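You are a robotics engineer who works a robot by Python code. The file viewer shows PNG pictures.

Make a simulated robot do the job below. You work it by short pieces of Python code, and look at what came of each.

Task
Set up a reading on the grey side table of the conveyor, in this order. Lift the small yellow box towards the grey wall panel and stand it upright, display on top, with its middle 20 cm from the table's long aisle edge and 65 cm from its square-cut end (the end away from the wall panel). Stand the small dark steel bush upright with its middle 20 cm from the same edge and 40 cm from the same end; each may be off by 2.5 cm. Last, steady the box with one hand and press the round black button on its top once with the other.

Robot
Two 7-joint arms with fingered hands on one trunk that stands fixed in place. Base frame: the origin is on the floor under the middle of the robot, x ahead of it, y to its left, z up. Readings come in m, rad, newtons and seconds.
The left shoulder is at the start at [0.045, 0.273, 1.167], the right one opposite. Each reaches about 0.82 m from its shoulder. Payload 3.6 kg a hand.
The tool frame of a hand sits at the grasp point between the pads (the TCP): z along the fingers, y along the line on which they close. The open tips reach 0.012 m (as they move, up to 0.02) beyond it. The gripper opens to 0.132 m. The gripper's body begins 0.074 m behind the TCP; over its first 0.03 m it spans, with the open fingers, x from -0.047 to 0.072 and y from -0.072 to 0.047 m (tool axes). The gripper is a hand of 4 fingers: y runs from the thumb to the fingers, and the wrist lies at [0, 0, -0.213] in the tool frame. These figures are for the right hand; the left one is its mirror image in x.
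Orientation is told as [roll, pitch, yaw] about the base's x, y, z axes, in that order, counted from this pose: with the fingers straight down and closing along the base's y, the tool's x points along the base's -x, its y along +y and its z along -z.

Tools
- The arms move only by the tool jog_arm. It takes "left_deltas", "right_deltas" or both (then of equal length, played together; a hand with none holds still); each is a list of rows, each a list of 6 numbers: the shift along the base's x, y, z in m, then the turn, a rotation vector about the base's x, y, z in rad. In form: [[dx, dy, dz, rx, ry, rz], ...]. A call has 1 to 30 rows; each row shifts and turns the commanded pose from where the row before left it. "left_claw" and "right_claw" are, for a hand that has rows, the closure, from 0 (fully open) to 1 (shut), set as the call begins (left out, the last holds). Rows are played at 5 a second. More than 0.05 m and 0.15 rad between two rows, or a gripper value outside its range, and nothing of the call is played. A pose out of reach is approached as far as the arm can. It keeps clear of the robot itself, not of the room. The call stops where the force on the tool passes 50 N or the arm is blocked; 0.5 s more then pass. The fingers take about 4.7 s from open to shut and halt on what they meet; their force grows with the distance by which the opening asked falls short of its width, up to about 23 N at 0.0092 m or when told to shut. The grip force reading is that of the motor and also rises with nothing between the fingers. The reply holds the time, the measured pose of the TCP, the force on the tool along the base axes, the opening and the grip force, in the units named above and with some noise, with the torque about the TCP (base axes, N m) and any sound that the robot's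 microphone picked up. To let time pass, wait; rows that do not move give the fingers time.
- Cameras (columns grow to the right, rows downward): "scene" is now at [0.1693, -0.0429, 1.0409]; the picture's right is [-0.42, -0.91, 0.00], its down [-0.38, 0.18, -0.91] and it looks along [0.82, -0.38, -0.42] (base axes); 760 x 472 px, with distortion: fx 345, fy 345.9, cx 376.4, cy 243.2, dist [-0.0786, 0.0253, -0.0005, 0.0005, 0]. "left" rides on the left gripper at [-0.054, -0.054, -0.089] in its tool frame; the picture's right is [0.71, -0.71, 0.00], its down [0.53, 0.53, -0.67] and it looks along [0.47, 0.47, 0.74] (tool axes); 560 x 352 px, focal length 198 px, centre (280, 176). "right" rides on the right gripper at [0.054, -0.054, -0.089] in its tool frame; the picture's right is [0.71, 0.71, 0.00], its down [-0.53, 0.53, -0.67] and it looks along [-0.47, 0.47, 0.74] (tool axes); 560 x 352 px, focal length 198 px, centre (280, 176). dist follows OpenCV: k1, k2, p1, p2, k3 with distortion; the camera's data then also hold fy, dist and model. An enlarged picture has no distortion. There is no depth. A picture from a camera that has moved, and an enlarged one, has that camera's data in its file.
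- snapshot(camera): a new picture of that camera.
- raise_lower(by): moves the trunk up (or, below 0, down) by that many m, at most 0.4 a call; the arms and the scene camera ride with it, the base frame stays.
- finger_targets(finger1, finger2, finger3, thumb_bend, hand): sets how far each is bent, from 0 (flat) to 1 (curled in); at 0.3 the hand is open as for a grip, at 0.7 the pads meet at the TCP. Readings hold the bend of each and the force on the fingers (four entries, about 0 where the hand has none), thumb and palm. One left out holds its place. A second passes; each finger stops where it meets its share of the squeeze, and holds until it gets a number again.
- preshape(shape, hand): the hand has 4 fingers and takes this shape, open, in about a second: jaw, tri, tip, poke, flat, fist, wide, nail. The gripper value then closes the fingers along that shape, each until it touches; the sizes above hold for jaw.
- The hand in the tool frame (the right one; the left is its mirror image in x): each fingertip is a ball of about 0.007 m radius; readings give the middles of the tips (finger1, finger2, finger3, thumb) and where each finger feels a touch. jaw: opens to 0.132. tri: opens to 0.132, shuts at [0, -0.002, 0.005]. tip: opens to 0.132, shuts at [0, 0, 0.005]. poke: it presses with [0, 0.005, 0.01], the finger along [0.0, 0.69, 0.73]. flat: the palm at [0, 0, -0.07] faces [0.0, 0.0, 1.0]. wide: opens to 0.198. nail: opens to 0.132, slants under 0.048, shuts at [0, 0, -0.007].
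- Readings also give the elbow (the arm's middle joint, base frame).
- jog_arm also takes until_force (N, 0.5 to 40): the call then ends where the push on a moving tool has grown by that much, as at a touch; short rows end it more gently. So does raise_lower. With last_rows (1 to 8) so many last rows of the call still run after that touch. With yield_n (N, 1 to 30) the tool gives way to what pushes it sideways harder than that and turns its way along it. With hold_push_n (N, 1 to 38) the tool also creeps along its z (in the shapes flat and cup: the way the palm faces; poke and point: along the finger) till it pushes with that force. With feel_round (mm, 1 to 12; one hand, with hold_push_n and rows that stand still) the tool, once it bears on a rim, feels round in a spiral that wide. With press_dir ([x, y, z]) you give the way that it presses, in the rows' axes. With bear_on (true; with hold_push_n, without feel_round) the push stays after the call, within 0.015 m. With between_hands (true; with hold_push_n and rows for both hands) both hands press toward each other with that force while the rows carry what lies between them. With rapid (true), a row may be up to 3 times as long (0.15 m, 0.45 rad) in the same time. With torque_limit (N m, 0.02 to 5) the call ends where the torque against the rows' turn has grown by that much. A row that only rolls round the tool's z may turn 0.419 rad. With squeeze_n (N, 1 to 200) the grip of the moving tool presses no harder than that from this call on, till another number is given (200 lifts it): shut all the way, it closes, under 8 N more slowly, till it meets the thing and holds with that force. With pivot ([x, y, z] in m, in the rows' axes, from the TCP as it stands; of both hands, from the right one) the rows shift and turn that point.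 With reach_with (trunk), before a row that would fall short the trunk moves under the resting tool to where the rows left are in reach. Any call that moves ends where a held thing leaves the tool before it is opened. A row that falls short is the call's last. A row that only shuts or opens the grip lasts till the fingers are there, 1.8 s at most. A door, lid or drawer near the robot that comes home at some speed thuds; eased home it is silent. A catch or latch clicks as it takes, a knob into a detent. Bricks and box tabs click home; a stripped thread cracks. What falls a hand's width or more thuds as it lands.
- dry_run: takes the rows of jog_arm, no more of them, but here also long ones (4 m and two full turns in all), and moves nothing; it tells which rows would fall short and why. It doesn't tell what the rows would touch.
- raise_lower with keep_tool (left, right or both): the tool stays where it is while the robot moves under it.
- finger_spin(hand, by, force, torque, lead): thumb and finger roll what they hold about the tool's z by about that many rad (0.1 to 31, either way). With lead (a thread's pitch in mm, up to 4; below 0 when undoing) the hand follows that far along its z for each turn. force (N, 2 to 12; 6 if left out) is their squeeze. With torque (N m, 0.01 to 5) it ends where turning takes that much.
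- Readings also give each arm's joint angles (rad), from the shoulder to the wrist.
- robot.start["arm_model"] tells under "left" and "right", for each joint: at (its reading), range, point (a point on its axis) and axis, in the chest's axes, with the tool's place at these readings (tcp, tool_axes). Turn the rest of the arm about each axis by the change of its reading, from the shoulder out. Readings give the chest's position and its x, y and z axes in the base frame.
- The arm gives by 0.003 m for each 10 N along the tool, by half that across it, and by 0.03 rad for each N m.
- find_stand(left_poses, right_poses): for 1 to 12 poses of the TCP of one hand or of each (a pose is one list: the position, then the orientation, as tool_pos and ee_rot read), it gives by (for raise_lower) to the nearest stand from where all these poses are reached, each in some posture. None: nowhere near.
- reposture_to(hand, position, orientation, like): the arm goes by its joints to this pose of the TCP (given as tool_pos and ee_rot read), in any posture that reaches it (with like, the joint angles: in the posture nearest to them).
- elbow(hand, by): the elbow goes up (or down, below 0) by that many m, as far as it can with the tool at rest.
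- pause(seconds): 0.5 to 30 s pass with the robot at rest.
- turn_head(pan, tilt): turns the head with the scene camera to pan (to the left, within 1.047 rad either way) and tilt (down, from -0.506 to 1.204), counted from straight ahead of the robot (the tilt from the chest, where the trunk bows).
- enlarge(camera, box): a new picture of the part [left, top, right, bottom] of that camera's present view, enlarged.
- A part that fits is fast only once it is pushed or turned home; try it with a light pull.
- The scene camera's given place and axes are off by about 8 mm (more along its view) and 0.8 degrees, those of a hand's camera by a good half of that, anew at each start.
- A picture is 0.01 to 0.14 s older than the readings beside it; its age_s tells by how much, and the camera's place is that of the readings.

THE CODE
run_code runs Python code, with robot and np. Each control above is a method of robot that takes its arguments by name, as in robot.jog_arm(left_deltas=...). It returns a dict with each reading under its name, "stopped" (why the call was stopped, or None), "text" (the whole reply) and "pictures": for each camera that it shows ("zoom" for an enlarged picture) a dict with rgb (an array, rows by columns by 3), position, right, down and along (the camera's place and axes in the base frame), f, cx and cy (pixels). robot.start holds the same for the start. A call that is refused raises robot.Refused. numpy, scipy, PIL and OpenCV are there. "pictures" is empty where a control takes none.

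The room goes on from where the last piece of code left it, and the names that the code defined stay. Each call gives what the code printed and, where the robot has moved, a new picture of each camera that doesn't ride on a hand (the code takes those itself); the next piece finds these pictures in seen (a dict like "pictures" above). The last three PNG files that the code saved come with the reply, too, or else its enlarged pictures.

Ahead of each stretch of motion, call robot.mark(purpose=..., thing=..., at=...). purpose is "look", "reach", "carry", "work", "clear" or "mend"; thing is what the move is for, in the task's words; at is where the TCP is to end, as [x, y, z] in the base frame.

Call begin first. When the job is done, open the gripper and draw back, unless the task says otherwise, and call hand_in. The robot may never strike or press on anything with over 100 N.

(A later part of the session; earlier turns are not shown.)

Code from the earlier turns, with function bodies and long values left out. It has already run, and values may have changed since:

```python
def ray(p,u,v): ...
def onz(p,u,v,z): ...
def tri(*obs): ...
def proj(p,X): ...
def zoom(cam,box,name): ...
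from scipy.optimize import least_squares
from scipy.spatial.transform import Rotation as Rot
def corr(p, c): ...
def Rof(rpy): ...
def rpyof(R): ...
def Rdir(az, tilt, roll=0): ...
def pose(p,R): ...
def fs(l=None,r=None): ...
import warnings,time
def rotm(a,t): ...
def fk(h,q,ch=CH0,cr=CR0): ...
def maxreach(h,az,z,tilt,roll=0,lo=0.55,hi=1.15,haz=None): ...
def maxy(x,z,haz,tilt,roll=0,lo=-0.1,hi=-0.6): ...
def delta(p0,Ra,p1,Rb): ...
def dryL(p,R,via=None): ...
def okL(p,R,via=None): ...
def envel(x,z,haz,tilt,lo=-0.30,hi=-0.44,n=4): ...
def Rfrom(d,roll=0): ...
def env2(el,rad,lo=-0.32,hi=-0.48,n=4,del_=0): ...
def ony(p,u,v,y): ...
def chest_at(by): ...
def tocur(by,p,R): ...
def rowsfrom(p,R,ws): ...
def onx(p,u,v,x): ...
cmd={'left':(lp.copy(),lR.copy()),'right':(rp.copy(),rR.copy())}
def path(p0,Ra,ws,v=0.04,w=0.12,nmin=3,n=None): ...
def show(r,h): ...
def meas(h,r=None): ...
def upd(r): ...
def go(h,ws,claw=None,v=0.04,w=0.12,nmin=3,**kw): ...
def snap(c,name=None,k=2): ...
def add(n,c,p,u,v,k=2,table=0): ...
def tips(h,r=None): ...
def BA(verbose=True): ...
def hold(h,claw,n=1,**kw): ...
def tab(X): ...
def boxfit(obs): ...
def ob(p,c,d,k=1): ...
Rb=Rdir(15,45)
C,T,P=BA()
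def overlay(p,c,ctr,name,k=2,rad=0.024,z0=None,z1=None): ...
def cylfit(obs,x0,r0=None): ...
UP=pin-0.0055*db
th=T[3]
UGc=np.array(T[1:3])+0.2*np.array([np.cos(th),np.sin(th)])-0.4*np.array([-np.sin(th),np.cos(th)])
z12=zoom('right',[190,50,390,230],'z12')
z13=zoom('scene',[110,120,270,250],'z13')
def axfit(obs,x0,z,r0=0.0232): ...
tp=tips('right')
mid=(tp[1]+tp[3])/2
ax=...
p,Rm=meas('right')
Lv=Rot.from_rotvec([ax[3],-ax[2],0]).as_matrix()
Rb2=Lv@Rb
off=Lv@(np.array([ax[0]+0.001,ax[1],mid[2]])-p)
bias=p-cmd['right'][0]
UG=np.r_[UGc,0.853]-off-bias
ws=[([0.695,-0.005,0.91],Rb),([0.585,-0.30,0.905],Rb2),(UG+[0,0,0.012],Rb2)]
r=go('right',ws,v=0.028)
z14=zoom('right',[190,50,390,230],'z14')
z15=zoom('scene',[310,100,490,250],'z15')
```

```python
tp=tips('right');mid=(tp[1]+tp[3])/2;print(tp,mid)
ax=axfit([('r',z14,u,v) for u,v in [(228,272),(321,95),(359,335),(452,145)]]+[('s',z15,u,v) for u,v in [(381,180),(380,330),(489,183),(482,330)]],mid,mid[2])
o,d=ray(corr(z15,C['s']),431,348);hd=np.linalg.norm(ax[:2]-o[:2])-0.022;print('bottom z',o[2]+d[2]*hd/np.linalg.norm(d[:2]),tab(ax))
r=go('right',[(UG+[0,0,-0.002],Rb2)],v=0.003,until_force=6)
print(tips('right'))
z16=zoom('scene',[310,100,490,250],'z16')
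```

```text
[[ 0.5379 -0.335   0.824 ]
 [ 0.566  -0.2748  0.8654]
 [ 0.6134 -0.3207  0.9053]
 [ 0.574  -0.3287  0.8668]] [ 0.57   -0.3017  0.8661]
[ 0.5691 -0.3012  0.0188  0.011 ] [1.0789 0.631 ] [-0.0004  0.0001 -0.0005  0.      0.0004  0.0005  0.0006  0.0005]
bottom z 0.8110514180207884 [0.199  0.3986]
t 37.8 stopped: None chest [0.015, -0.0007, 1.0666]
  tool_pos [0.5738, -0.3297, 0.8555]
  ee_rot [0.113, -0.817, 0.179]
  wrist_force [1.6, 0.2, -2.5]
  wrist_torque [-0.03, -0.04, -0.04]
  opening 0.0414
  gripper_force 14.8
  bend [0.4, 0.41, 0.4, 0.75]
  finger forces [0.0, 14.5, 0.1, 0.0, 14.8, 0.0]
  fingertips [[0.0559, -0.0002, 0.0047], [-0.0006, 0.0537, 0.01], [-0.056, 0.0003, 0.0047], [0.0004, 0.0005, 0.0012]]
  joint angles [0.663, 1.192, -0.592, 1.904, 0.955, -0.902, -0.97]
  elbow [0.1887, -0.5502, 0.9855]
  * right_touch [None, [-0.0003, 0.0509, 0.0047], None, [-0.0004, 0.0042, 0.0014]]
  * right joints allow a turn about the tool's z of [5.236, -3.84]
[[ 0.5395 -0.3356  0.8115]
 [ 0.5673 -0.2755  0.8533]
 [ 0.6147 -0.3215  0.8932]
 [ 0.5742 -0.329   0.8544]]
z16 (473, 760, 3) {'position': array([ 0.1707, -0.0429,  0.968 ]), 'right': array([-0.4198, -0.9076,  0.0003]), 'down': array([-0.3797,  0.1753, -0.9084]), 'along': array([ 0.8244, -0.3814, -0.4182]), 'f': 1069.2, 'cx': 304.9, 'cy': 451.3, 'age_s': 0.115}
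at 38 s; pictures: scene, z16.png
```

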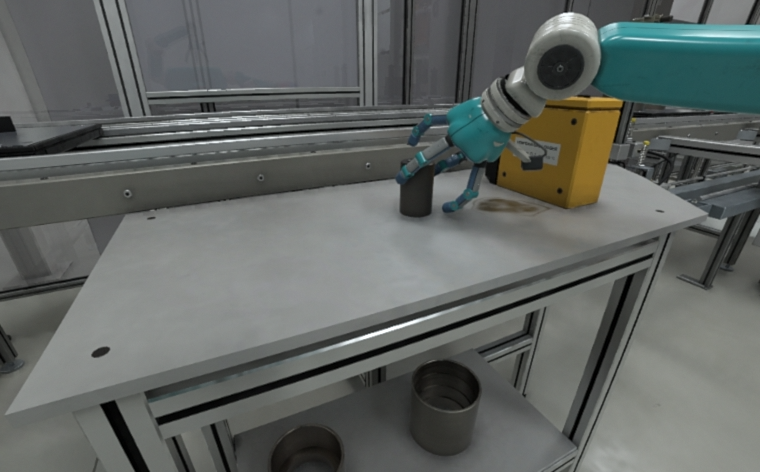

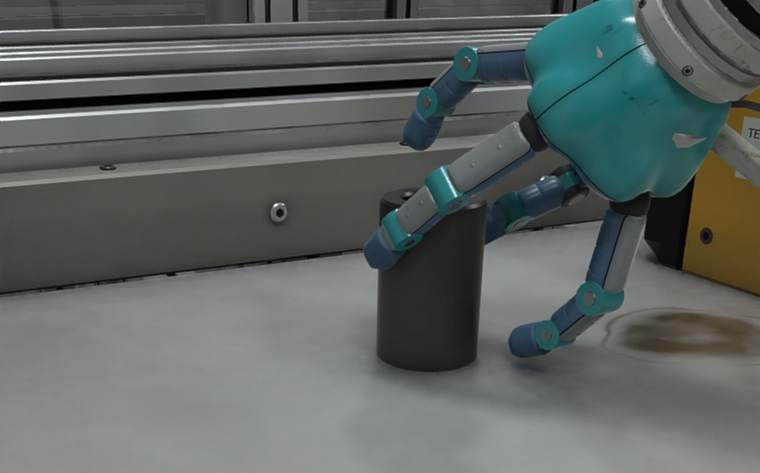

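```python
back=cmd['right'][0]+np.array([-0.03,-0.008,0.06])
robot.mark(purpose='clear',thing='small dark steel bush',at=back.tolist())
r=upd(robot.finger_targets(finger2=0.28,thumb_bend=0.52,hand='right'));show(r,'right')
z17=zoom('scene',[310,100,490,250],'z17');z18=zoom('right',[190,50,390,230],'z18')
```

```text
t 39.7 stopped: None chest [0.0147, -0.0006, 1.0665]
  tool_pos [0.5725, -0.3304, 0.8533]
  ee_rot [0.119, -0.814, 0.176]
  wrist_force [-0.8, 0.5, 0.2]
  wrist_torque [0.0, 0.01, 0.01]
  opening 0.0514
  gripper_force 0.0
  bend [0.4, 0.28, 0.4, 0.52]
  finger forces [0.0, 0.0, 0.0, 0.1, 0.0, 0.1]
  fingertips [[0.0559, -0.0002, 0.0047], [0.0002, 0.0745, 0.0042], [-0.056, 0.0003, 0.0047], [-0.0005, -0.0363, 0.0049]]
  joint angles [0.661, 1.187, -0.595, 1.897, 0.956, -0.899, -0.974]
  elbow [0.1886, -0.5464, 0.9826]
  * left_mean force [0.01, -0.17, 0.07]
  * right_mean force [0.18, -0.27, -0.25]
z17 (473, 760, 3) {'position': array([ 0.1704, -0.0428,  0.968 ]), 'right': array([-0.4198, -0.9076,  0.0003]), 'down': array([-0.3794,  0.1751, -0.9085]), 'along': array([ 0.8245, -0.3815, -0.4178]), 'f': 1069.2, 'cx': 304.9, 'cy': 451.3, 'age_s': 0.116}
z18 (352, 560, 3) {'position': array([ 0.4888, -0.41  ,  0.8722]), 'right': array([-0.66  ,  0.5954, -0.4581]), 'down': array([-0.2405,  0.4102,  0.8797]), 'along': array([ 0.7117,  0.6908, -0.1276]), 'f': 388.1, 'cx': 260.4, 'cy': 246.4, 'age_s': 0.112}
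at 40 s; pictures: scene, z17.png, z18.png
```

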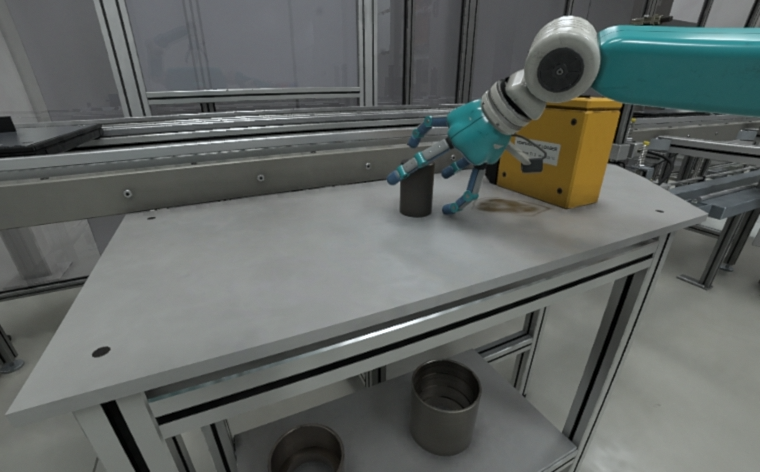

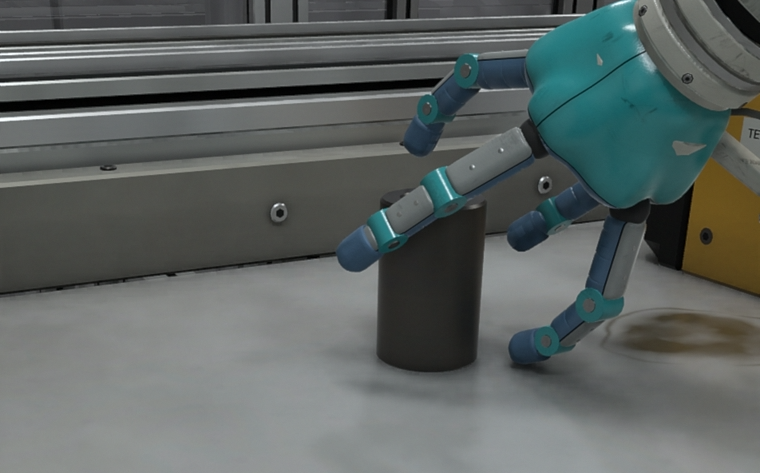

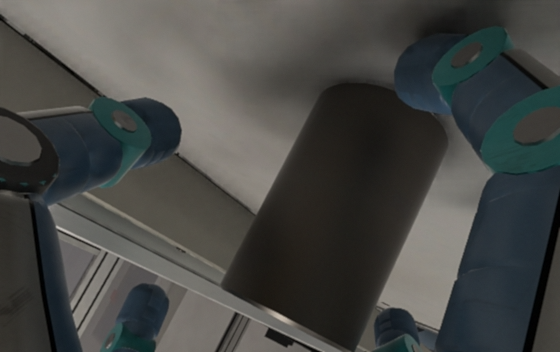

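```python
r=go('right',[(back,Rb)],v=0.04)
Rg2=Rdir(0,6.5,45)
G2=np.array([0.589,-0.5545,0.9435])
robot.mark(purpose='reach',thing='small yellow box',at=G2.tolist())
ws=[([0.55,-0.38,1.0],Rdir(7,24,22)),([0.58,-0.53,1.012],Rg2),(G2+[-0.002,0,0.045],Rg2)]
print(robot.dry_run(right_deltas=rowsfrom(*cmd['right'],ws+[(G2,Rg2)]))['text'])
r=go('right',ws,claw=0.2,v=0.045)
right8=snap('right');z19=zoom('scene',[360,60,660,250],'z19')
```

```text
t 41.0 stopped: None chest [0.0147, -0.0006, 1.0665]
  tool_pos [0.5419, -0.3375, 0.9134]
  ee_rot [-0.001, -0.79, 0.257]
  wrist_force [-0.1, -0.2, -0.8]
  wrist_torque [-0.03, 0.01, 0.0]
  opening 0.0514
  gripper_force 0.1
  bend [0.4, 0.28, 0.4, 0.52]
  finger forces [0.1, 0.2, 0.0, 0.0, 0.0, 0.1]
  fingertips [[0.0559, -0.0002, 0.0047], [0.0002, 0.0745, 0.0042], [-0.056, 0.0003, 0.0047], [-0.0005, -0.0363, 0.0049]]
  joint angles [0.714, 1.325, -0.539, 2.053, 1.033, -1.045, -0.925]
  elbow [0.1785, -0.5651, 1.0278]
  * right joints allow a turn about the tool's z of [5.236, -2.269]
every row is in reach
right fingertips at the last pose, as now bent (base frame): [[0.551, -0.594, 0.932], [0.537, -0.501, 0.931], [0.629, -0.515, 0.941], [0.615, -0.58, 0.94]]
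t 43.8 stopped: None chest [0.0147, -0.0006, 1.0665]
  tool_pos [0.5864, -0.5539, 0.9873]
  ee_rot [-0.078, -0.084, 0.783]
  wrist_force [0.3, 1.0, -0.2]
  wrist_torque [-0.04, 0.0, 0.01]
  opening 0.1579
  gripper_force 0.0
  bend [0.17, 0.18, 0.18, 0.1]
  finger forces [0.0, 0.0, 0.0, 0.0, 0.1, 0.1]
  fingertips [[0.0858, 0.0002, -0.0033], [0.0004, 0.0858, -0.0027], [-0.0855, -0.0004, -0.0028], [-0.0006, -0.0858, -0.0035]]
  joint angles [1.454, 1.091, -0.824, 0.63, 1.309, -1.765, -2.524]
  elbow [0.2944, -0.4777, 1.1224]
  * right joints allow a turn about the tool's z of [5.585, -0.349]
z19 (473, 760, 3) {'position': array([ 0.1704, -0.0428,  0.968 ]), 'right': array([-0.4197, -0.9076,  0.0003]), 'down': array([-0.3794,  0.1751, -0.9085]), 'along': array([ 0.8246, -0.3815, -0.4178]), 'f': 814.6, 'cx': 46.3, 'cy': 455.3, 'age_s': 0.102}
at 44 s; pictures: scene, right.png, z19.png
```

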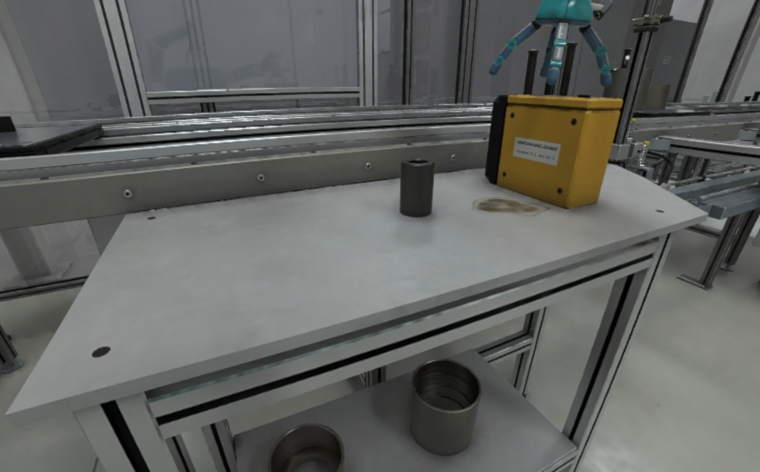

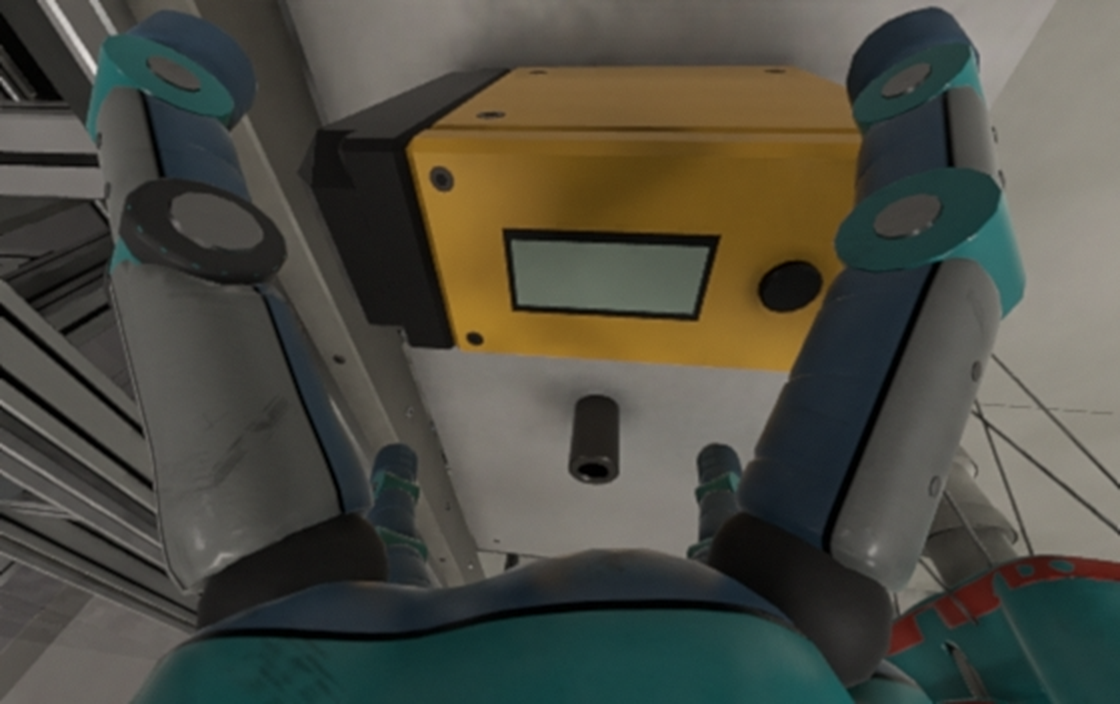

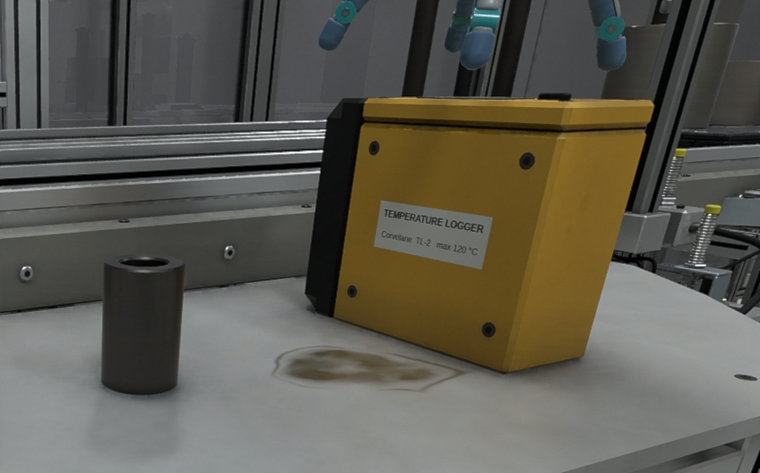

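```python
bc,bth,bbtn=boxfit(ob(right8,'r',dict(tFR=(442,179),tFL=(475,338),button=(792,286),dNR=(710,246),dNL=(692,314),dFL=(518,304),dFR=(511,238)),2))
X,e=tri((corr(right8,C['r']),594.5/2,469/2),(corr(z19,C['s']),144,262));print('bush',X,e,tab(X))
print(cmd)
for az in (-60,):
 for Bn,tilt,haz in [((0.435,-0.30),55,-75),((0.435,-0.31),55,-78),((0.435,-0.32),60,-78),((0.435,-0.33),65,-78),((0.435,-0.29),50,-75)]:
    u=np.array([np.cos(np.radians(az)),np.sin(np.radians(az))]);N2=np.r_[np.array(Bn)+0.075*u,G2[2]];Rn2=Rdir(az,6.5,45)
    RL=Rdir(haz,tilt,90);LP=np.r_[Bn,0.9625+0.007]-0.005*RL[:,2]
    wr=[(G2,Rg2),(G2+[-0.005,0.01,0.025],Rg2),(N2+[0,0,0.02],Rn2),(N2,Rn2),(N2,Rn2)]
    wl=[cmd['left'],cmd['left'],(LP+[-0.01,0.04,0.06],RL),(LP+[0,0,0.02],RL),(LP-[0,0,0.008],RL)]
    r=robot.dry_run(right_deltas=rowsfrom(*cmd['right'],wr),left_deltas=rowsfrom(*cmd['left'],wl));print(az,Bn,tilt,r['text'].split('\nleft fing')[0][:300])
```

```text
centre [ 0.5688 -0.5565] table [0.1979 0.6539] yaw 0.5162364351879277 button [ 0.5138 -0.5573] res 0.0013956379605783858
bush [ 0.5667 -0.3012  0.8727] [0.0026, 0.0026] [0.1966 0.3985]
{'left': (array([ 0.3524, -0.0344,  1.1738]), array([[-1.   ,  0.002, -0.001],
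       [ 0.002,  1.   ,  0.   ],
       [ 0.001,  0.   , -1.   ]])), 'right': (array([ 0.587 , -0.5545,  0.9885]), array([[-0.7026, -0.7026,  0.1132],
       [-0.7071,  0.7071,  0.    ],
       [-0.08  , -0.08  , -0.9936]]))}
-60 (0.435, -0.3) 55 every row is in reach
-60 (0.435, -0.31) 55 every row is in reach
-60 (0.435, -0.32) 60 every row is in reach
-60 (0.435, -0.33) 65 every row is in reach
-60 (0.435, -0.29) 50 every row is in reach
at 44 s; pictures: scene
```

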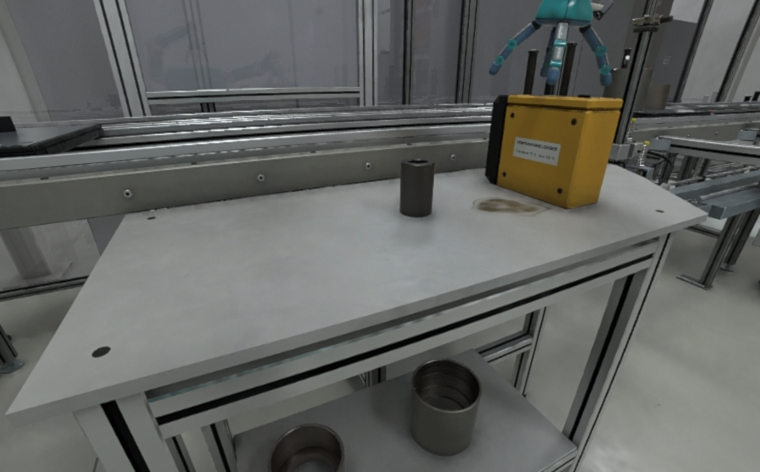

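```python
t0=time.time()
for x,z,haz,tilt in [(0.36,0.95,-86,75),(0.50,0.94,-72,78),(0.50,0.94,-72,95)]:
    for y in (-0.35,-0.38,-0.41,-0.50):
        r=robot.dry_run(left_deltas=rowsfrom(*cmd['left'],[([0.5,-0.15,1.0],Rdir(-55,70,90)),([x,y,z],Rdir(haz,tilt,90))]))
        print(x,y,z,r['text'].split('\n')[0][:230])
print([maxy(0.5,0.94,-70,t,roll=90,lo=-0.25,hi=-0.55) for t in (85,95)])
```

```text
0.36 -0.35 0.95 every row is in reach
0.36 -0.38 0.95 left hand would fall short: row 2 (row 2: the arm would meet the robot's body; short by 0.037 m and 0.07 rad; the last pose is in reach with the trunk moved by -0.3 m; with reach_with the robot looks for a place from which the row
0.36 -0.41 0.95 left hand would fall short: row 2 (row 2: the arm would meet the robot's body; short by 0.073 m and 0.122 rad; no clear posture reaches the last pose from here; with reach_with the robot looks for a place from which the rows are i
0.36 -0.5 0.95 left hand would fall short: row 2 (row 2: the arm would meet the robot's body; short by 0.175 m and 0.262 rad; no clear posture reaches the last pose from here; with reach_with the robot looks for a place from which the rows are i
0.5 -0.35 0.94 left hand would fall short: row 2 (row 2: the arm would meet the robot's body; short by 0.027 m and 0.035 rad; the last pose is in reach with the trunk moved by -0.3 m; with reach_with the robot looks for a place from which the ro
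0.5 -0.38 0.94 left hand would fall short: row 2 (row 2: the arm would meet the robot's body; short by 0.059 m and 0.087 rad; no clear posture reaches the last pose from here; with reach_with the robot looks for a place from which the rows are i
0.5 -0.41 0.94 left hand would fall short: row 2 (row 2: the arm would meet the robot's body; short by 0.089 m and 0.105 rad; no clear posture reaches the last pose from here; with reach_with the robot looks for a place from which the rows are i
0.5 -0.5 0.94 left hand would fall short: row 2 (row 2: the arm would meet the robot's body; short by 0.183 m and 0.157 rad; no clear posture reaches the last pose from here; with reach_with the robot looks for a place from which the rows are i
0.5 -0.35 0.94 left hand would fall short: row 2 (row 2: the arm would meet the robot's body; short by 0.041 m and 0.105 rad; the last pose is in reach with the trunk moved by -0.3 m; with reach_with the robot looks for a place from which the ro
0.5 -0.38 0.94 left hand would fall short: row 2 (row 2: the arm would meet the robot's body; short by 0.07 m and 0.157 rad; no clear posture reaches the last pose from here; with reach_with the robot looks for a place from which the rows are in
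0.5 -0.41 0.94 left hand would fall short: row 2 (row 2: the arm would meet the robot's body; short by 0.099 m and 0.192 rad; no clear posture reaches the last pose from here; with reach_with the robot looks for a place from which the rows are i
0.5 -0.5 0.94 left hand would fall short: row 2 (row 2: the arm would meet the robot's body; short by 0.186 m and 0.279 rad; no clear posture reaches the last pose from here; with reach_with the robot looks for a place from which the rows are i
[(-0.36, -0.3), (-0.355, -0.3)]
at 44 s; pictures: scene
```

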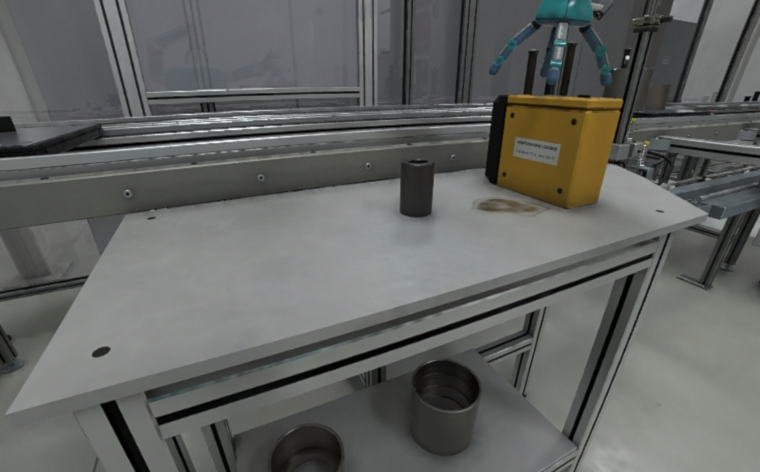

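```python
G2=np.array([0.589,-0.556,0.944])
robot.mark(purpose='reach',thing='small yellow box',at=G2.tolist())
r=go('right',[(G2,Rg2)],v=0.02)
r=hold('right',1.0,1);grip2=meas('right')
r=upd(robot.preshape(shape='poke',hand='left'));show(r,'left')
right9=snap('right');left1=snap('left');z20=zoom('scene',[470,20,670,220],'z20')
```

```text
t 45.0 stopped: None chest [0.0149, -0.0005, 1.0665]
  tool_pos [0.5899, -0.5553, 0.9416]
  ee_rot [-0.079, -0.082, 0.787]
  wrist_force [-0.4, -0.3, -0.4]
  wrist_torque [-0.01, 0.01, -0.01]
  opening 0.1579
  gripper_force 0.2
  bend [0.17, 0.18, 0.18, 0.1]
  finger forces [0.0, 0.1, 0.0, 0.1, 0.0, 0.0]
  fingertips [[0.0858, 0.0002, -0.0033], [0.0004, 0.0858, -0.0027], [-0.0855, -0.0004, -0.0028], [-0.0006, -0.0858, -0.0035]]
  joint angles [1.353, 1.086, -0.803, 0.674, 1.318, -1.691, -2.512]
  elbow [0.292, -0.4848, 1.0985]
  * right joints allow a turn about the tool's z of [5.585, -0.524]
t 47.9 stopped: None chest [0.0146, -0.0004, 1.0665]
  tool_pos [0.5901, -0.5553, 0.9425]
  ee_rot [-0.079, -0.083, 0.787]
  wrist_force [-1.3, 1.0, 2.2]
  wrist_torque [0.03, -0.03, -0.03]
  opening 0.1182
  gripper_force 23.1
  bend [0.35, 0.36, 0.37, 0.35]
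  finger forces [27.4, 29.4, 24.3, 0.0, 26.6, 0.0]
  fingertips [[0.0636, 0.0004, 0.0055], [0.0001, 0.0621, 0.0071], [-0.0606, 0.0, 0.0057], [0.0008, -0.0623, 0.0058]]
  joint angles [1.354, 1.086, -0.803, 0.675, 1.319, -1.693, -2.512]
  elbow [0.2906, -0.4863, 1.0975]
  * left_mean force [-0.04, -0.1, 0.01]
  * right_mean force [-0.05, 0.04, 0.2]
  * right_touch [[0.06, 0.0028, -0.0217], [0.0026, 0.0589, -0.0224], [-0.0595, -0.0016, 0.0064], [-0.0034, -0.0592, -0.0125]]
  * right joints allow a turn about the tool's z of [5.585, -0.524]
t 49.5 stopped: None chest [0.0146, -0.0004, 1.0665]
  tool_pos [0.3535, -0.0331, 1.1708]
  ee_rot [0.0, 0.003, 0.0]
  wrist_force [-0.6, -0.5, -0.4]
  wrist_torque [-0.02, 0.0, -0.03]
  opening 0.0003
  gripper_force 0.0
  bend [0.77, 0.76, 0.77, 0.91]
  finger forces [0.0, 0.0, 0.0, 0.0, 0.0, 0.0]
  fingertips [[-0.0173, 0.0004, -0.0238], [0.0002, 0.0194, -0.025], [0.0171, -0.0003, -0.0245], [0.0007, -0.0005, 0.0059]]
  joint angles [2.164, 0.401, -0.984, 1.269, -1.112, 1.974, -0.047]
  elbow [0.317, 0.2265, 1.2623]
  * right_touch [[0.06, 0.0036, -0.0209], [0.0027, 0.059, -0.0218], [-0.0591, -0.002, 0.0063], [-0.0034, -0.0596, -0.0111]]
z20 (473, 760, 3) {'position': array([ 0.1703, -0.0427,  0.968 ]), 'right': array([-0.4198, -0.9076,  0.0004]), 'down': array([-0.3793,  0.175 , -0.9086]), 'along': array([ 0.8246, -0.3816, -0.4177]), 'f': 766.4, 'cx': -70.4, 'cy': 524.2, 'age_s': 0.122}
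at 50 s; pictures: scene, right.png, left.png, z20.png
```

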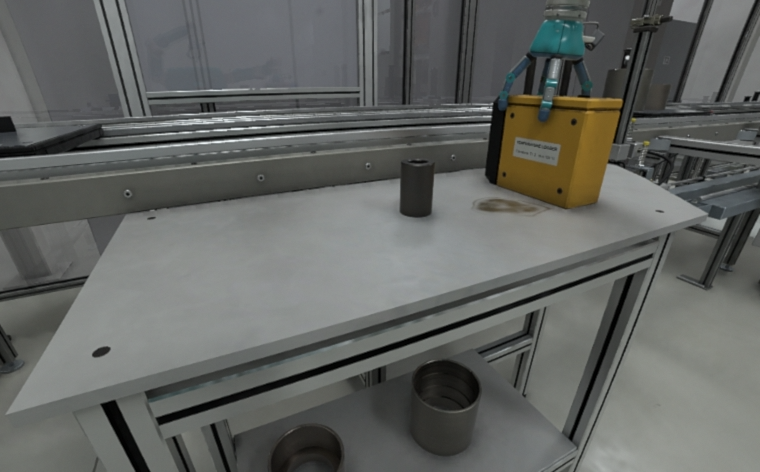

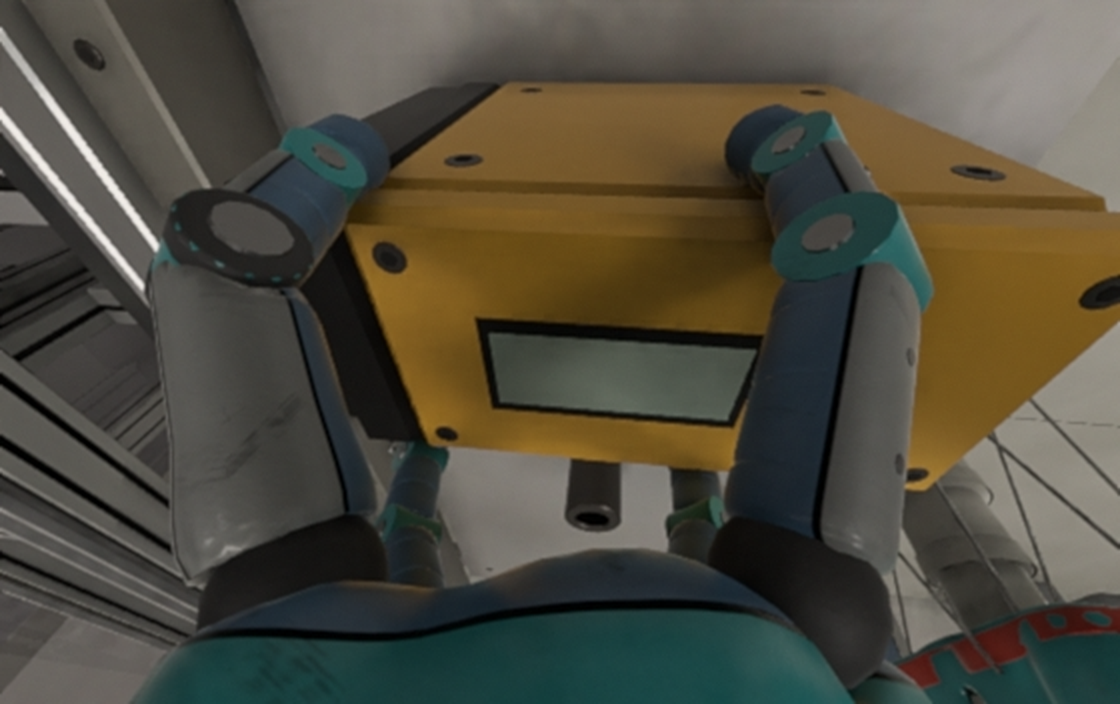

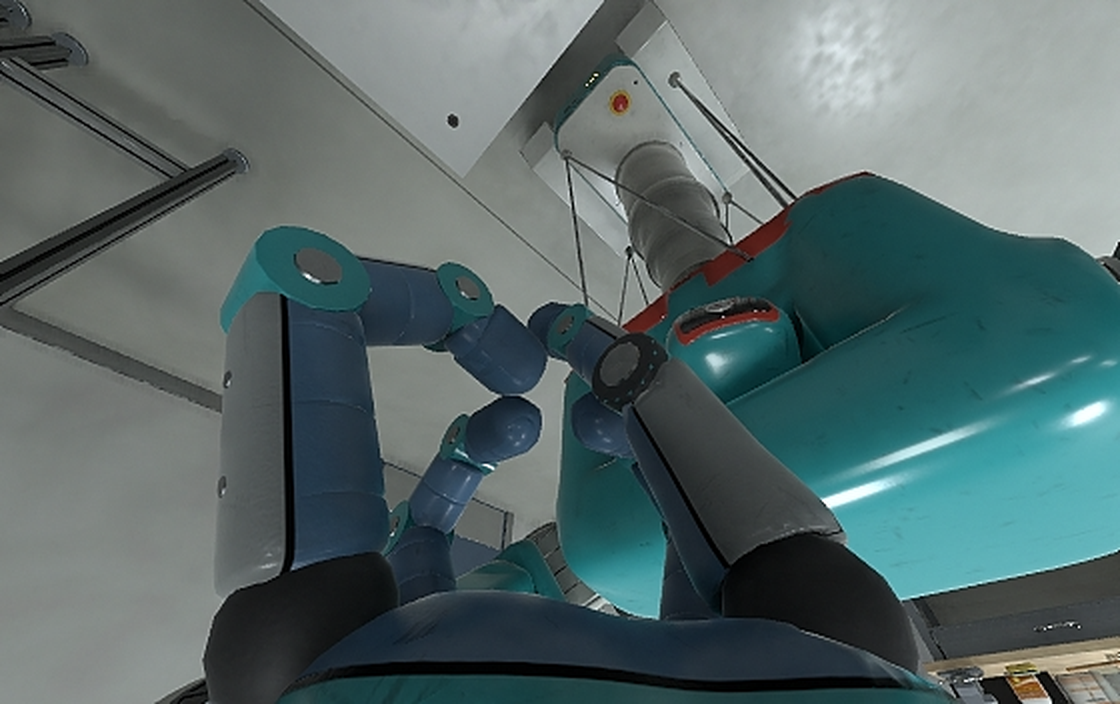

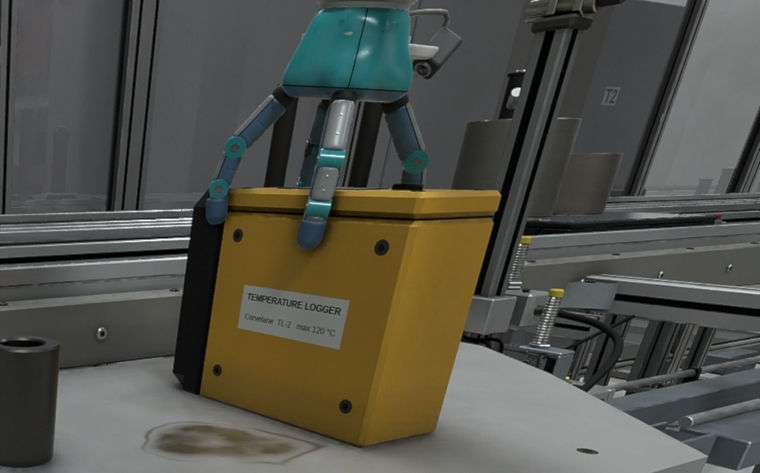

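```python
pl,Rl=meas('left');lc=corr(left1,C['l'])
def toolray(u,v):
    o,d=ray(lc,u/2,v/2);return Rl.T@(o-pl),Rl.T@d
for nm,uv,axn,val in [('f1 mid',(318,264),1,-0.009),('f1 dist',(466,286),1,-0.008),('f1 tip',(511,361),1,0),('th mid',(622,360),0,-0.009),('th dist',(565,324),0,-0.008),('th tip',(554,327),0,0)]:
    o,d=toolray(*uv);print(nm,o+d*(val-o[axn])/d[axn])
print([proj(lc,t)*2 for t in tips('left')])
boxfit(ob(right9,'r',dict(tFR=(390,257),tFL=(447,433),tNL=(916,474),tNR=(1104,293),dNL=(728,419),dFL=(499,403),dFR=(488,333)),2))
```

```text
f1 mid [-0.0539 -0.009  -0.0361]
f1 dist [-0.0338 -0.008  -0.0181]
f1 tip [-0.0159  0.     -0.0193]
th mid [-0.009  -0.0232 -0.0315]
th dist [-0.008  -0.0089 -0.0074]
th tip [0.     0.0032 0.0093]
[array([502.7542, 373.526 ]), array([508.3328, 450.3864]), array([613.1539, 443.2098]), array([564.7948, 328.6097])]
centre [ 0.5704 -0.5552] table [0.1995 0.6526] yaw 0.5222051625289253 button [ 0.5154 -0.556 ] res 0.0011033967345359733
at 50 s; pictures: none, as the robot has not moved
```

```python
def chain(ps,r):
    out=[]
    for a,b in zip(ps[:-1],ps[1:]):
        for t in np.linspace(0,1,5): out.append(np.r_[np.array(a)*(1-t)+np.array(b)*t,r])
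    return out
def handmodel(prof,sx):
    S=[]
    for d,pr in zip([(sx,0),(0,1),(-sx,0),(0,-1)],prof):
        S+=chain([(d[0]*r_,d[1]*r_,z) for r_,z in pr],0.0085)
        S+=chain([(d[0]*0.032,d[1]*0.032,-0.084),(d[0]*0.018,d[1]*0.018,-0.12)],0.016)
    S+=chain([(0,0,-0.11),(0,0,-0.17)],0.04)+[np.array([0,0,-0.213,0.055]),np.array([sx*0.058,-0.058,-0.098,0.022])]
    return np.array(S)
cur=[(0.035,-0.075),(0.057,-0.037),(0.036,-0.02),(0.018,-0.0245)];thb=[(0.035,-0.075),(0.023,-0.031),(0.01,-0.008)]
HL=handmodel([cur,cur,cur,thb],-1);g=[(0.035,-0.075),(0.06,-0.033),(0.064,-0.008),(0.062,0.006)];HR=handmodel([g]*4,1)
btn_tool=grip2[1].T@(np.array([0.5152,-0.556,0.963])-grip2[0]);print(btn_tool)
def arrange(Bn,az,haz,tilt,roll,dry=True):
    Rn2=Rdir(az,6.5,45);N2=np.r_[np.array(Bn)-(Rn2@btn_tool)[:2],G2[2]]
    RL=Rdir(haz,tilt,roll);LP=np.r_[Bn,0.9603+0.007]-0.006*RL[:,2]
    A=LP+HL[:,:3]@RL.T;B=N2+HR[:,:3]@Rn2.T
    gap=(np.linalg.norm(A[:,None]-B[None],axis=2)-HL[:,3:4]-HR[None,:,3]).min()
    u=np.array([np.cos(np.radians(az)),np.sin(np.radians(az))]);v=np.array([-u[1],u[0]]);c=np.array(Bn)+0.055*u
    def dbox(X): 
        q=np.c_[np.abs((X[:,:2]-c)@u)-0.0905,np.abs((X[:,:2]-c)@v)-0.0378,X[:,2]-0.9603];return np.linalg.norm(np.maximum(q,0),axis=1)
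    t=''
    if dry:
        wr=[(G2+[-0.005,0.01,0.025],Rg2),(N2+[0,0,0.02],Rn2),(N2,Rn2),(N2,Rn2)]
        wl=[cmd['left'],(LP+[-0.01,0.04,0.06],RL),(LP+[0,0,0.02],RL),(LP-[0,0,0.006],RL)]
        t=robot.dry_run(right_deltas=rowsfrom(*cmd['right'],wr),left_deltas=rowsfrom(*cmd['left'],wl))['text'].split('\nleft fing')[0][:130]
    print(Bn,az,haz,tilt,roll,'hands %.3f box %.4f bush %.3f edge %.3f'%(gap,(dbox(A)-HL[:,3]).min(),dbox(np.array([[0.568,-0.301,0.85]]))[0]-0.0235,c[0]-abs(u[0])*0.0905-abs(v[0])*0.0378-0.370),'cam',(RL@[-0.054,-0.054,-0.089]).round(3),t)
    return N2,Rn2,LP,RL
for a in [((0.435,-0.255),-65,-75,37,45),((0.435,-0.255),-65,-75,37,135),((0.435,-0.255),-75,-70,37,135),((0.435,-0.265),-75,-70,37,135),((0.435,-0.255),-70,-65,37,135),((0.435,-0.255),-70,-55,37,135),((0.435,-0.275),-75,-72,39,135)]:
    arrange(*a)
```

```text
[ 0.0515  0.0504 -0.0289]
(0.435, -0.255) -65 -75 37 45 hands -0.008 box 0.0039 bush 0.040 edge 0.016 cam [ 0.002 -0.007  0.117] every row is in reach
(0.435, -0.255) -65 -75 37 135 hands 0.020 box 0.0039 bush 0.040 edge 0.016 cam [0.06  0.072 0.071] every row is in reach
(0.435, -0.255) -75 -70 37 135 hands 0.012 box 0.0039 bush 0.055 edge 0.019 cam [0.053 0.076 0.071] every row is in reach
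(0.435, -0.265) -75 -70 37 135 hands 0.012 box 0.0039 bush 0.058 edge 0.019 cam [0.053 0.076 0.071] left hand would fall short: row 3, 4 (row 3: the arm would meet the robot's body; short by 0.018 m and 0.0 rad; the last pose is i
(0.435, -0.255) -70 -65 37 135 hands 0.012 box 0.0039 bush 0.048 edge 0.017 cam [0.047 0.081 0.071] left hand would fall short: row 3 (row 3: the arm would meet the robot's body; short by 0.006 m and 0.0 rad; another posture of th
(0.435, -0.255) -70 -55 37 135 hands 0.006 box 0.0039 bush 0.048 edge 0.017 cam [0.032 0.088 0.071] left hand would fall short: row 3, 4 (row 3: the arm would meet the robot's body; short by 0.027 m and 0.0 rad; the last pose is i
(0.435, -0.275) -75 -72 39 135 hands 0.015 box 0.0027 bush 0.060 edge 0.019 cam [0.055 0.077 0.069] left hand would fall short: row 3, 4 (row 3: the arm would meet the robot's body; short by 0.019 m and 0.0 rad; the last pose is i
at 50 s; pictures: scene
```

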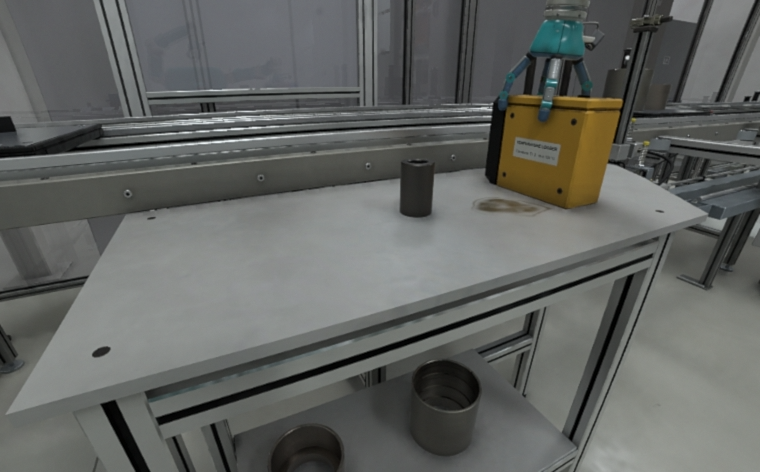

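```python
for a in [((0.435,-0.25),-65,-85,37,135),((0.435,-0.25),-65,-92,37,135),((0.435,-0.26),-65,-85,37,135),((0.435,-0.27),-65,-85,37,135),((0.435,-0.25),-70,-88,37,135),((0.435,-0.25),-70,-88,38,130),((0.435,-0.25),-70,-88,38,140),((0.435,-0.25),-70,-100,38,135)]:
    arrange(*a)
```

```text
(0.435, -0.25) -65 -85 37 135 hands 0.024 box 0.0039 bush 0.038 edge 0.016 cam [0.071 0.06  0.071] every row is in reach
(0.435, -0.25) -65 -92 37 135 hands 0.023 box 0.0040 bush 0.038 edge 0.016 cam [0.078 0.051 0.071] every row is in reach
(0.435, -0.26) -65 -85 37 135 hands 0.024 box 0.0039 bush 0.042 edge 0.016 cam [0.071 0.06  0.071] left hand would fall short: row 3 (row 3: the arm would meet the robot's body; short by 0.005 m and 0.0 rad; another posture of th
(0.435, -0.27) -65 -85 37 135 hands 0.024 box 0.0039 bush 0.046 edge 0.016 cam [0.071 0.06  0.071] left hand would fall short: row 3, 4 (row 3: the arm would meet the robot's body; short by 0.019 m and 0.0 rad; no clear posture r
(0.435, -0.25) -70 -88 37 135 hands 0.024 box 0.0039 bush 0.046 edge 0.017 cam [0.074 0.056 0.071] every row is in reach
(0.435, -0.25) -70 -88 38 130 hands 0.026 box 0.0044 bush 0.046 edge 0.017 cam [0.074 0.052 0.074] every row is in reach
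(0.435, -0.25) -70 -88 38 140 hands 0.023 box 0.0020 bush 0.046 edge 0.017 cam [0.074 0.063 0.066] every row is in reach
(0.435, -0.25) -70 -100 38 135 hands 0.023 box 0.0035 bush 0.046 edge 0.017 cam [0.085 0.041 0.07 ] left hand would fall short: row 3 (row 3: the arm would meet the robot's body; short by 0.005 m and 0.0 rad; another posture of th
at 50 s; pictures: scene
```

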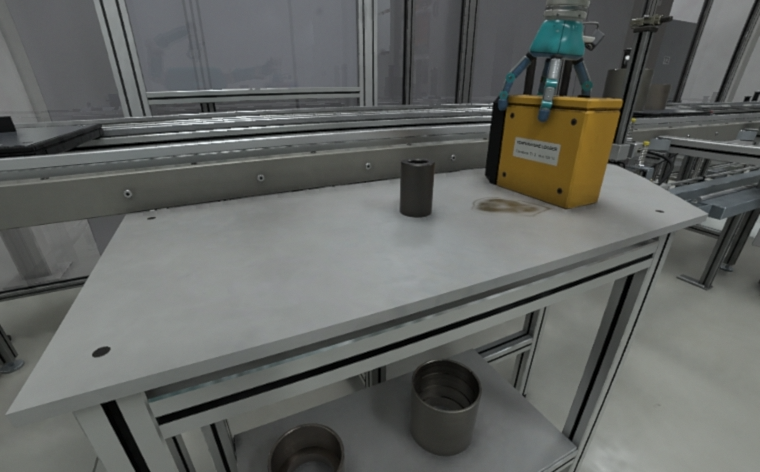

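```python
N2,Rn2,LP,RL=arrange((0.434,-0.243),-70,-86,38,128)
wr=[(G2+[-0.004,0.004,0.022],Rg2),([0.485,-0.42,0.972],Rdir(-50,6.5,45)),(N2+[0,0,0.014],Rn2)]
preL=LP+[-0.003,0.025,0.045]
wl=[([0.41,-0.16,1.06],Rdir(-86,30,120)),(preL,RL)]
rr=path(*cmd['right'],wr,0.028,0.09);rl=path(*cmd['left'],wl,0.04,0.12,n=len(rr));print(len(rr),np.abs(rl).max(0))
ctool=grip2[1].T@(np.array([0.5704,-0.5552,0.88])-grip2[0]);utool=grip2[1].T@np.array([1,0,0.])
def bushgap(p,R,rows):
    out=[]
    for w in rows:
        p=p+w[:3];R=Rot.from_rotvec(w[3:]).as_matrix()@R;c=(p+R@ctool)[:2];u=(R@utool)[:2];v=np.array([-u[1],u[0]]);d=np.array([0.568,-0.301])-c
        out.append(np.linalg.norm(np.maximum([abs(d@u)-0.0905,abs(d@v)-0.038],0))-0.0235)
    return np.array(out)
gp=bushgap(*cmd['right'],rr);print(gp)
assert gp.min()>0.035
robot.mark(purpose='carry',thing='small yellow box (into reach of both hands for the press)',at=N2.tolist())
r=upd(robot.jog_arm(right_deltas=rr,left_deltas=rl));show(r,'right');show(r,'left')
if not r['stopped']:
    cmd['right']=(np.array(wr[-1][0]),Rn2);cmd['left']=(np.array(preL),RL)
left2=snap('left');right10=snap('right')
```

```text
(0.434, -0.243) -70 -86 38 128 hands 0.026 box 0.0040 bush 0.045 edge 0.016 cam [0.072 0.053 0.076] every row is in reach
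17 [0.0065 0.0173 0.0136 0.0446 0.0211 0.0495]
[0.1922 0.1884 0.1792 0.1684 0.1565 0.1442 0.1318 0.1198 0.1084 0.0976
 0.0874 0.0778 0.0676 0.0575 0.0492 0.0452 0.0439]
t 54.4 stopped: None chest [0.0169, -0.0008, 1.0652]
  tool_pos [0.46, -0.3119, 0.9562]
  ee_rot [-0.086, -0.084, -0.436]
  wrist_force [0.5, -0.2, -15.0]
  wrist_torque [-0.08, -0.08, 0.0]
  opening 0.1168
  gripper_force 23.0
  bend [0.35, 0.36, 0.37, 0.36]
  finger forces [18.6, 19.5, 31.7, 0.1, 33.1, 0.0]
  fingertips [[0.0636, 0.0004, 0.0055], [0.0004, 0.0628, 0.0071], [-0.0606, 0.0, 0.0057], [0.0008, -0.0623, 0.0058]]
  joint angles [1.398, 1.216, -0.993, 1.866, 1.621, -1.81, -0.176]
  elbow [0.2661, -0.5044, 1.1199]
  * right_touch [[0.0601, 0.0032, -0.0214], [0.0024, 0.0589, -0.0204], [-0.0597, -0.0018, 0.0055], [-0.0025, -0.0589, -0.0121]]
  * left joints allow a turn about the tool's z of [3.491, -2.967]
  * right joints allow a turn about the tool's z of [3.142, -2.793]
t 54.4 stopped: None chest [0.0169, -0.0008, 1.0652]
  tool_pos [0.4302, -0.2146, 1.0146]
  ee_rot [-0.548, 0.39, 0.625]
  wrist_force [0.6, -0.5, 0.3]
  wrist_torque [0.01, 0.02, -0.03]
  opening 0.0003
  gripper_force 0.0
  bend [0.76, 0.76, 0.76, 0.9]
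  finger forces [0.1, 0.1, 0.1, 0.1, 0.1, 0.0]
  fingertips [[-0.0203, -0.0002, -0.027], [-0.0003, 0.0195, -0.0273], [0.0204, 0.0006, -0.0262], [0.0003, 0.001, 0.0051]]
  joint angles [1.894, 0.229, -1.241, 1.253, -1.309, 0.984, 0.578]
  elbow [0.35, 0.1942, 1.157]
  * right_touch [[0.0601, 0.0032, -0.0214], [0.0024, 0.0589, -0.0204], [-0.0597, -0.0018, 0.0055], [-0.0025, -0.0589, -0.0121]]
  * left joints allow a turn about the tool's z of [3.491, -2.967]
  * right joints allow a turn about the tool's z of [3.142, -2.793]
at 54 s; pictures: scene, left.png, right.png
```

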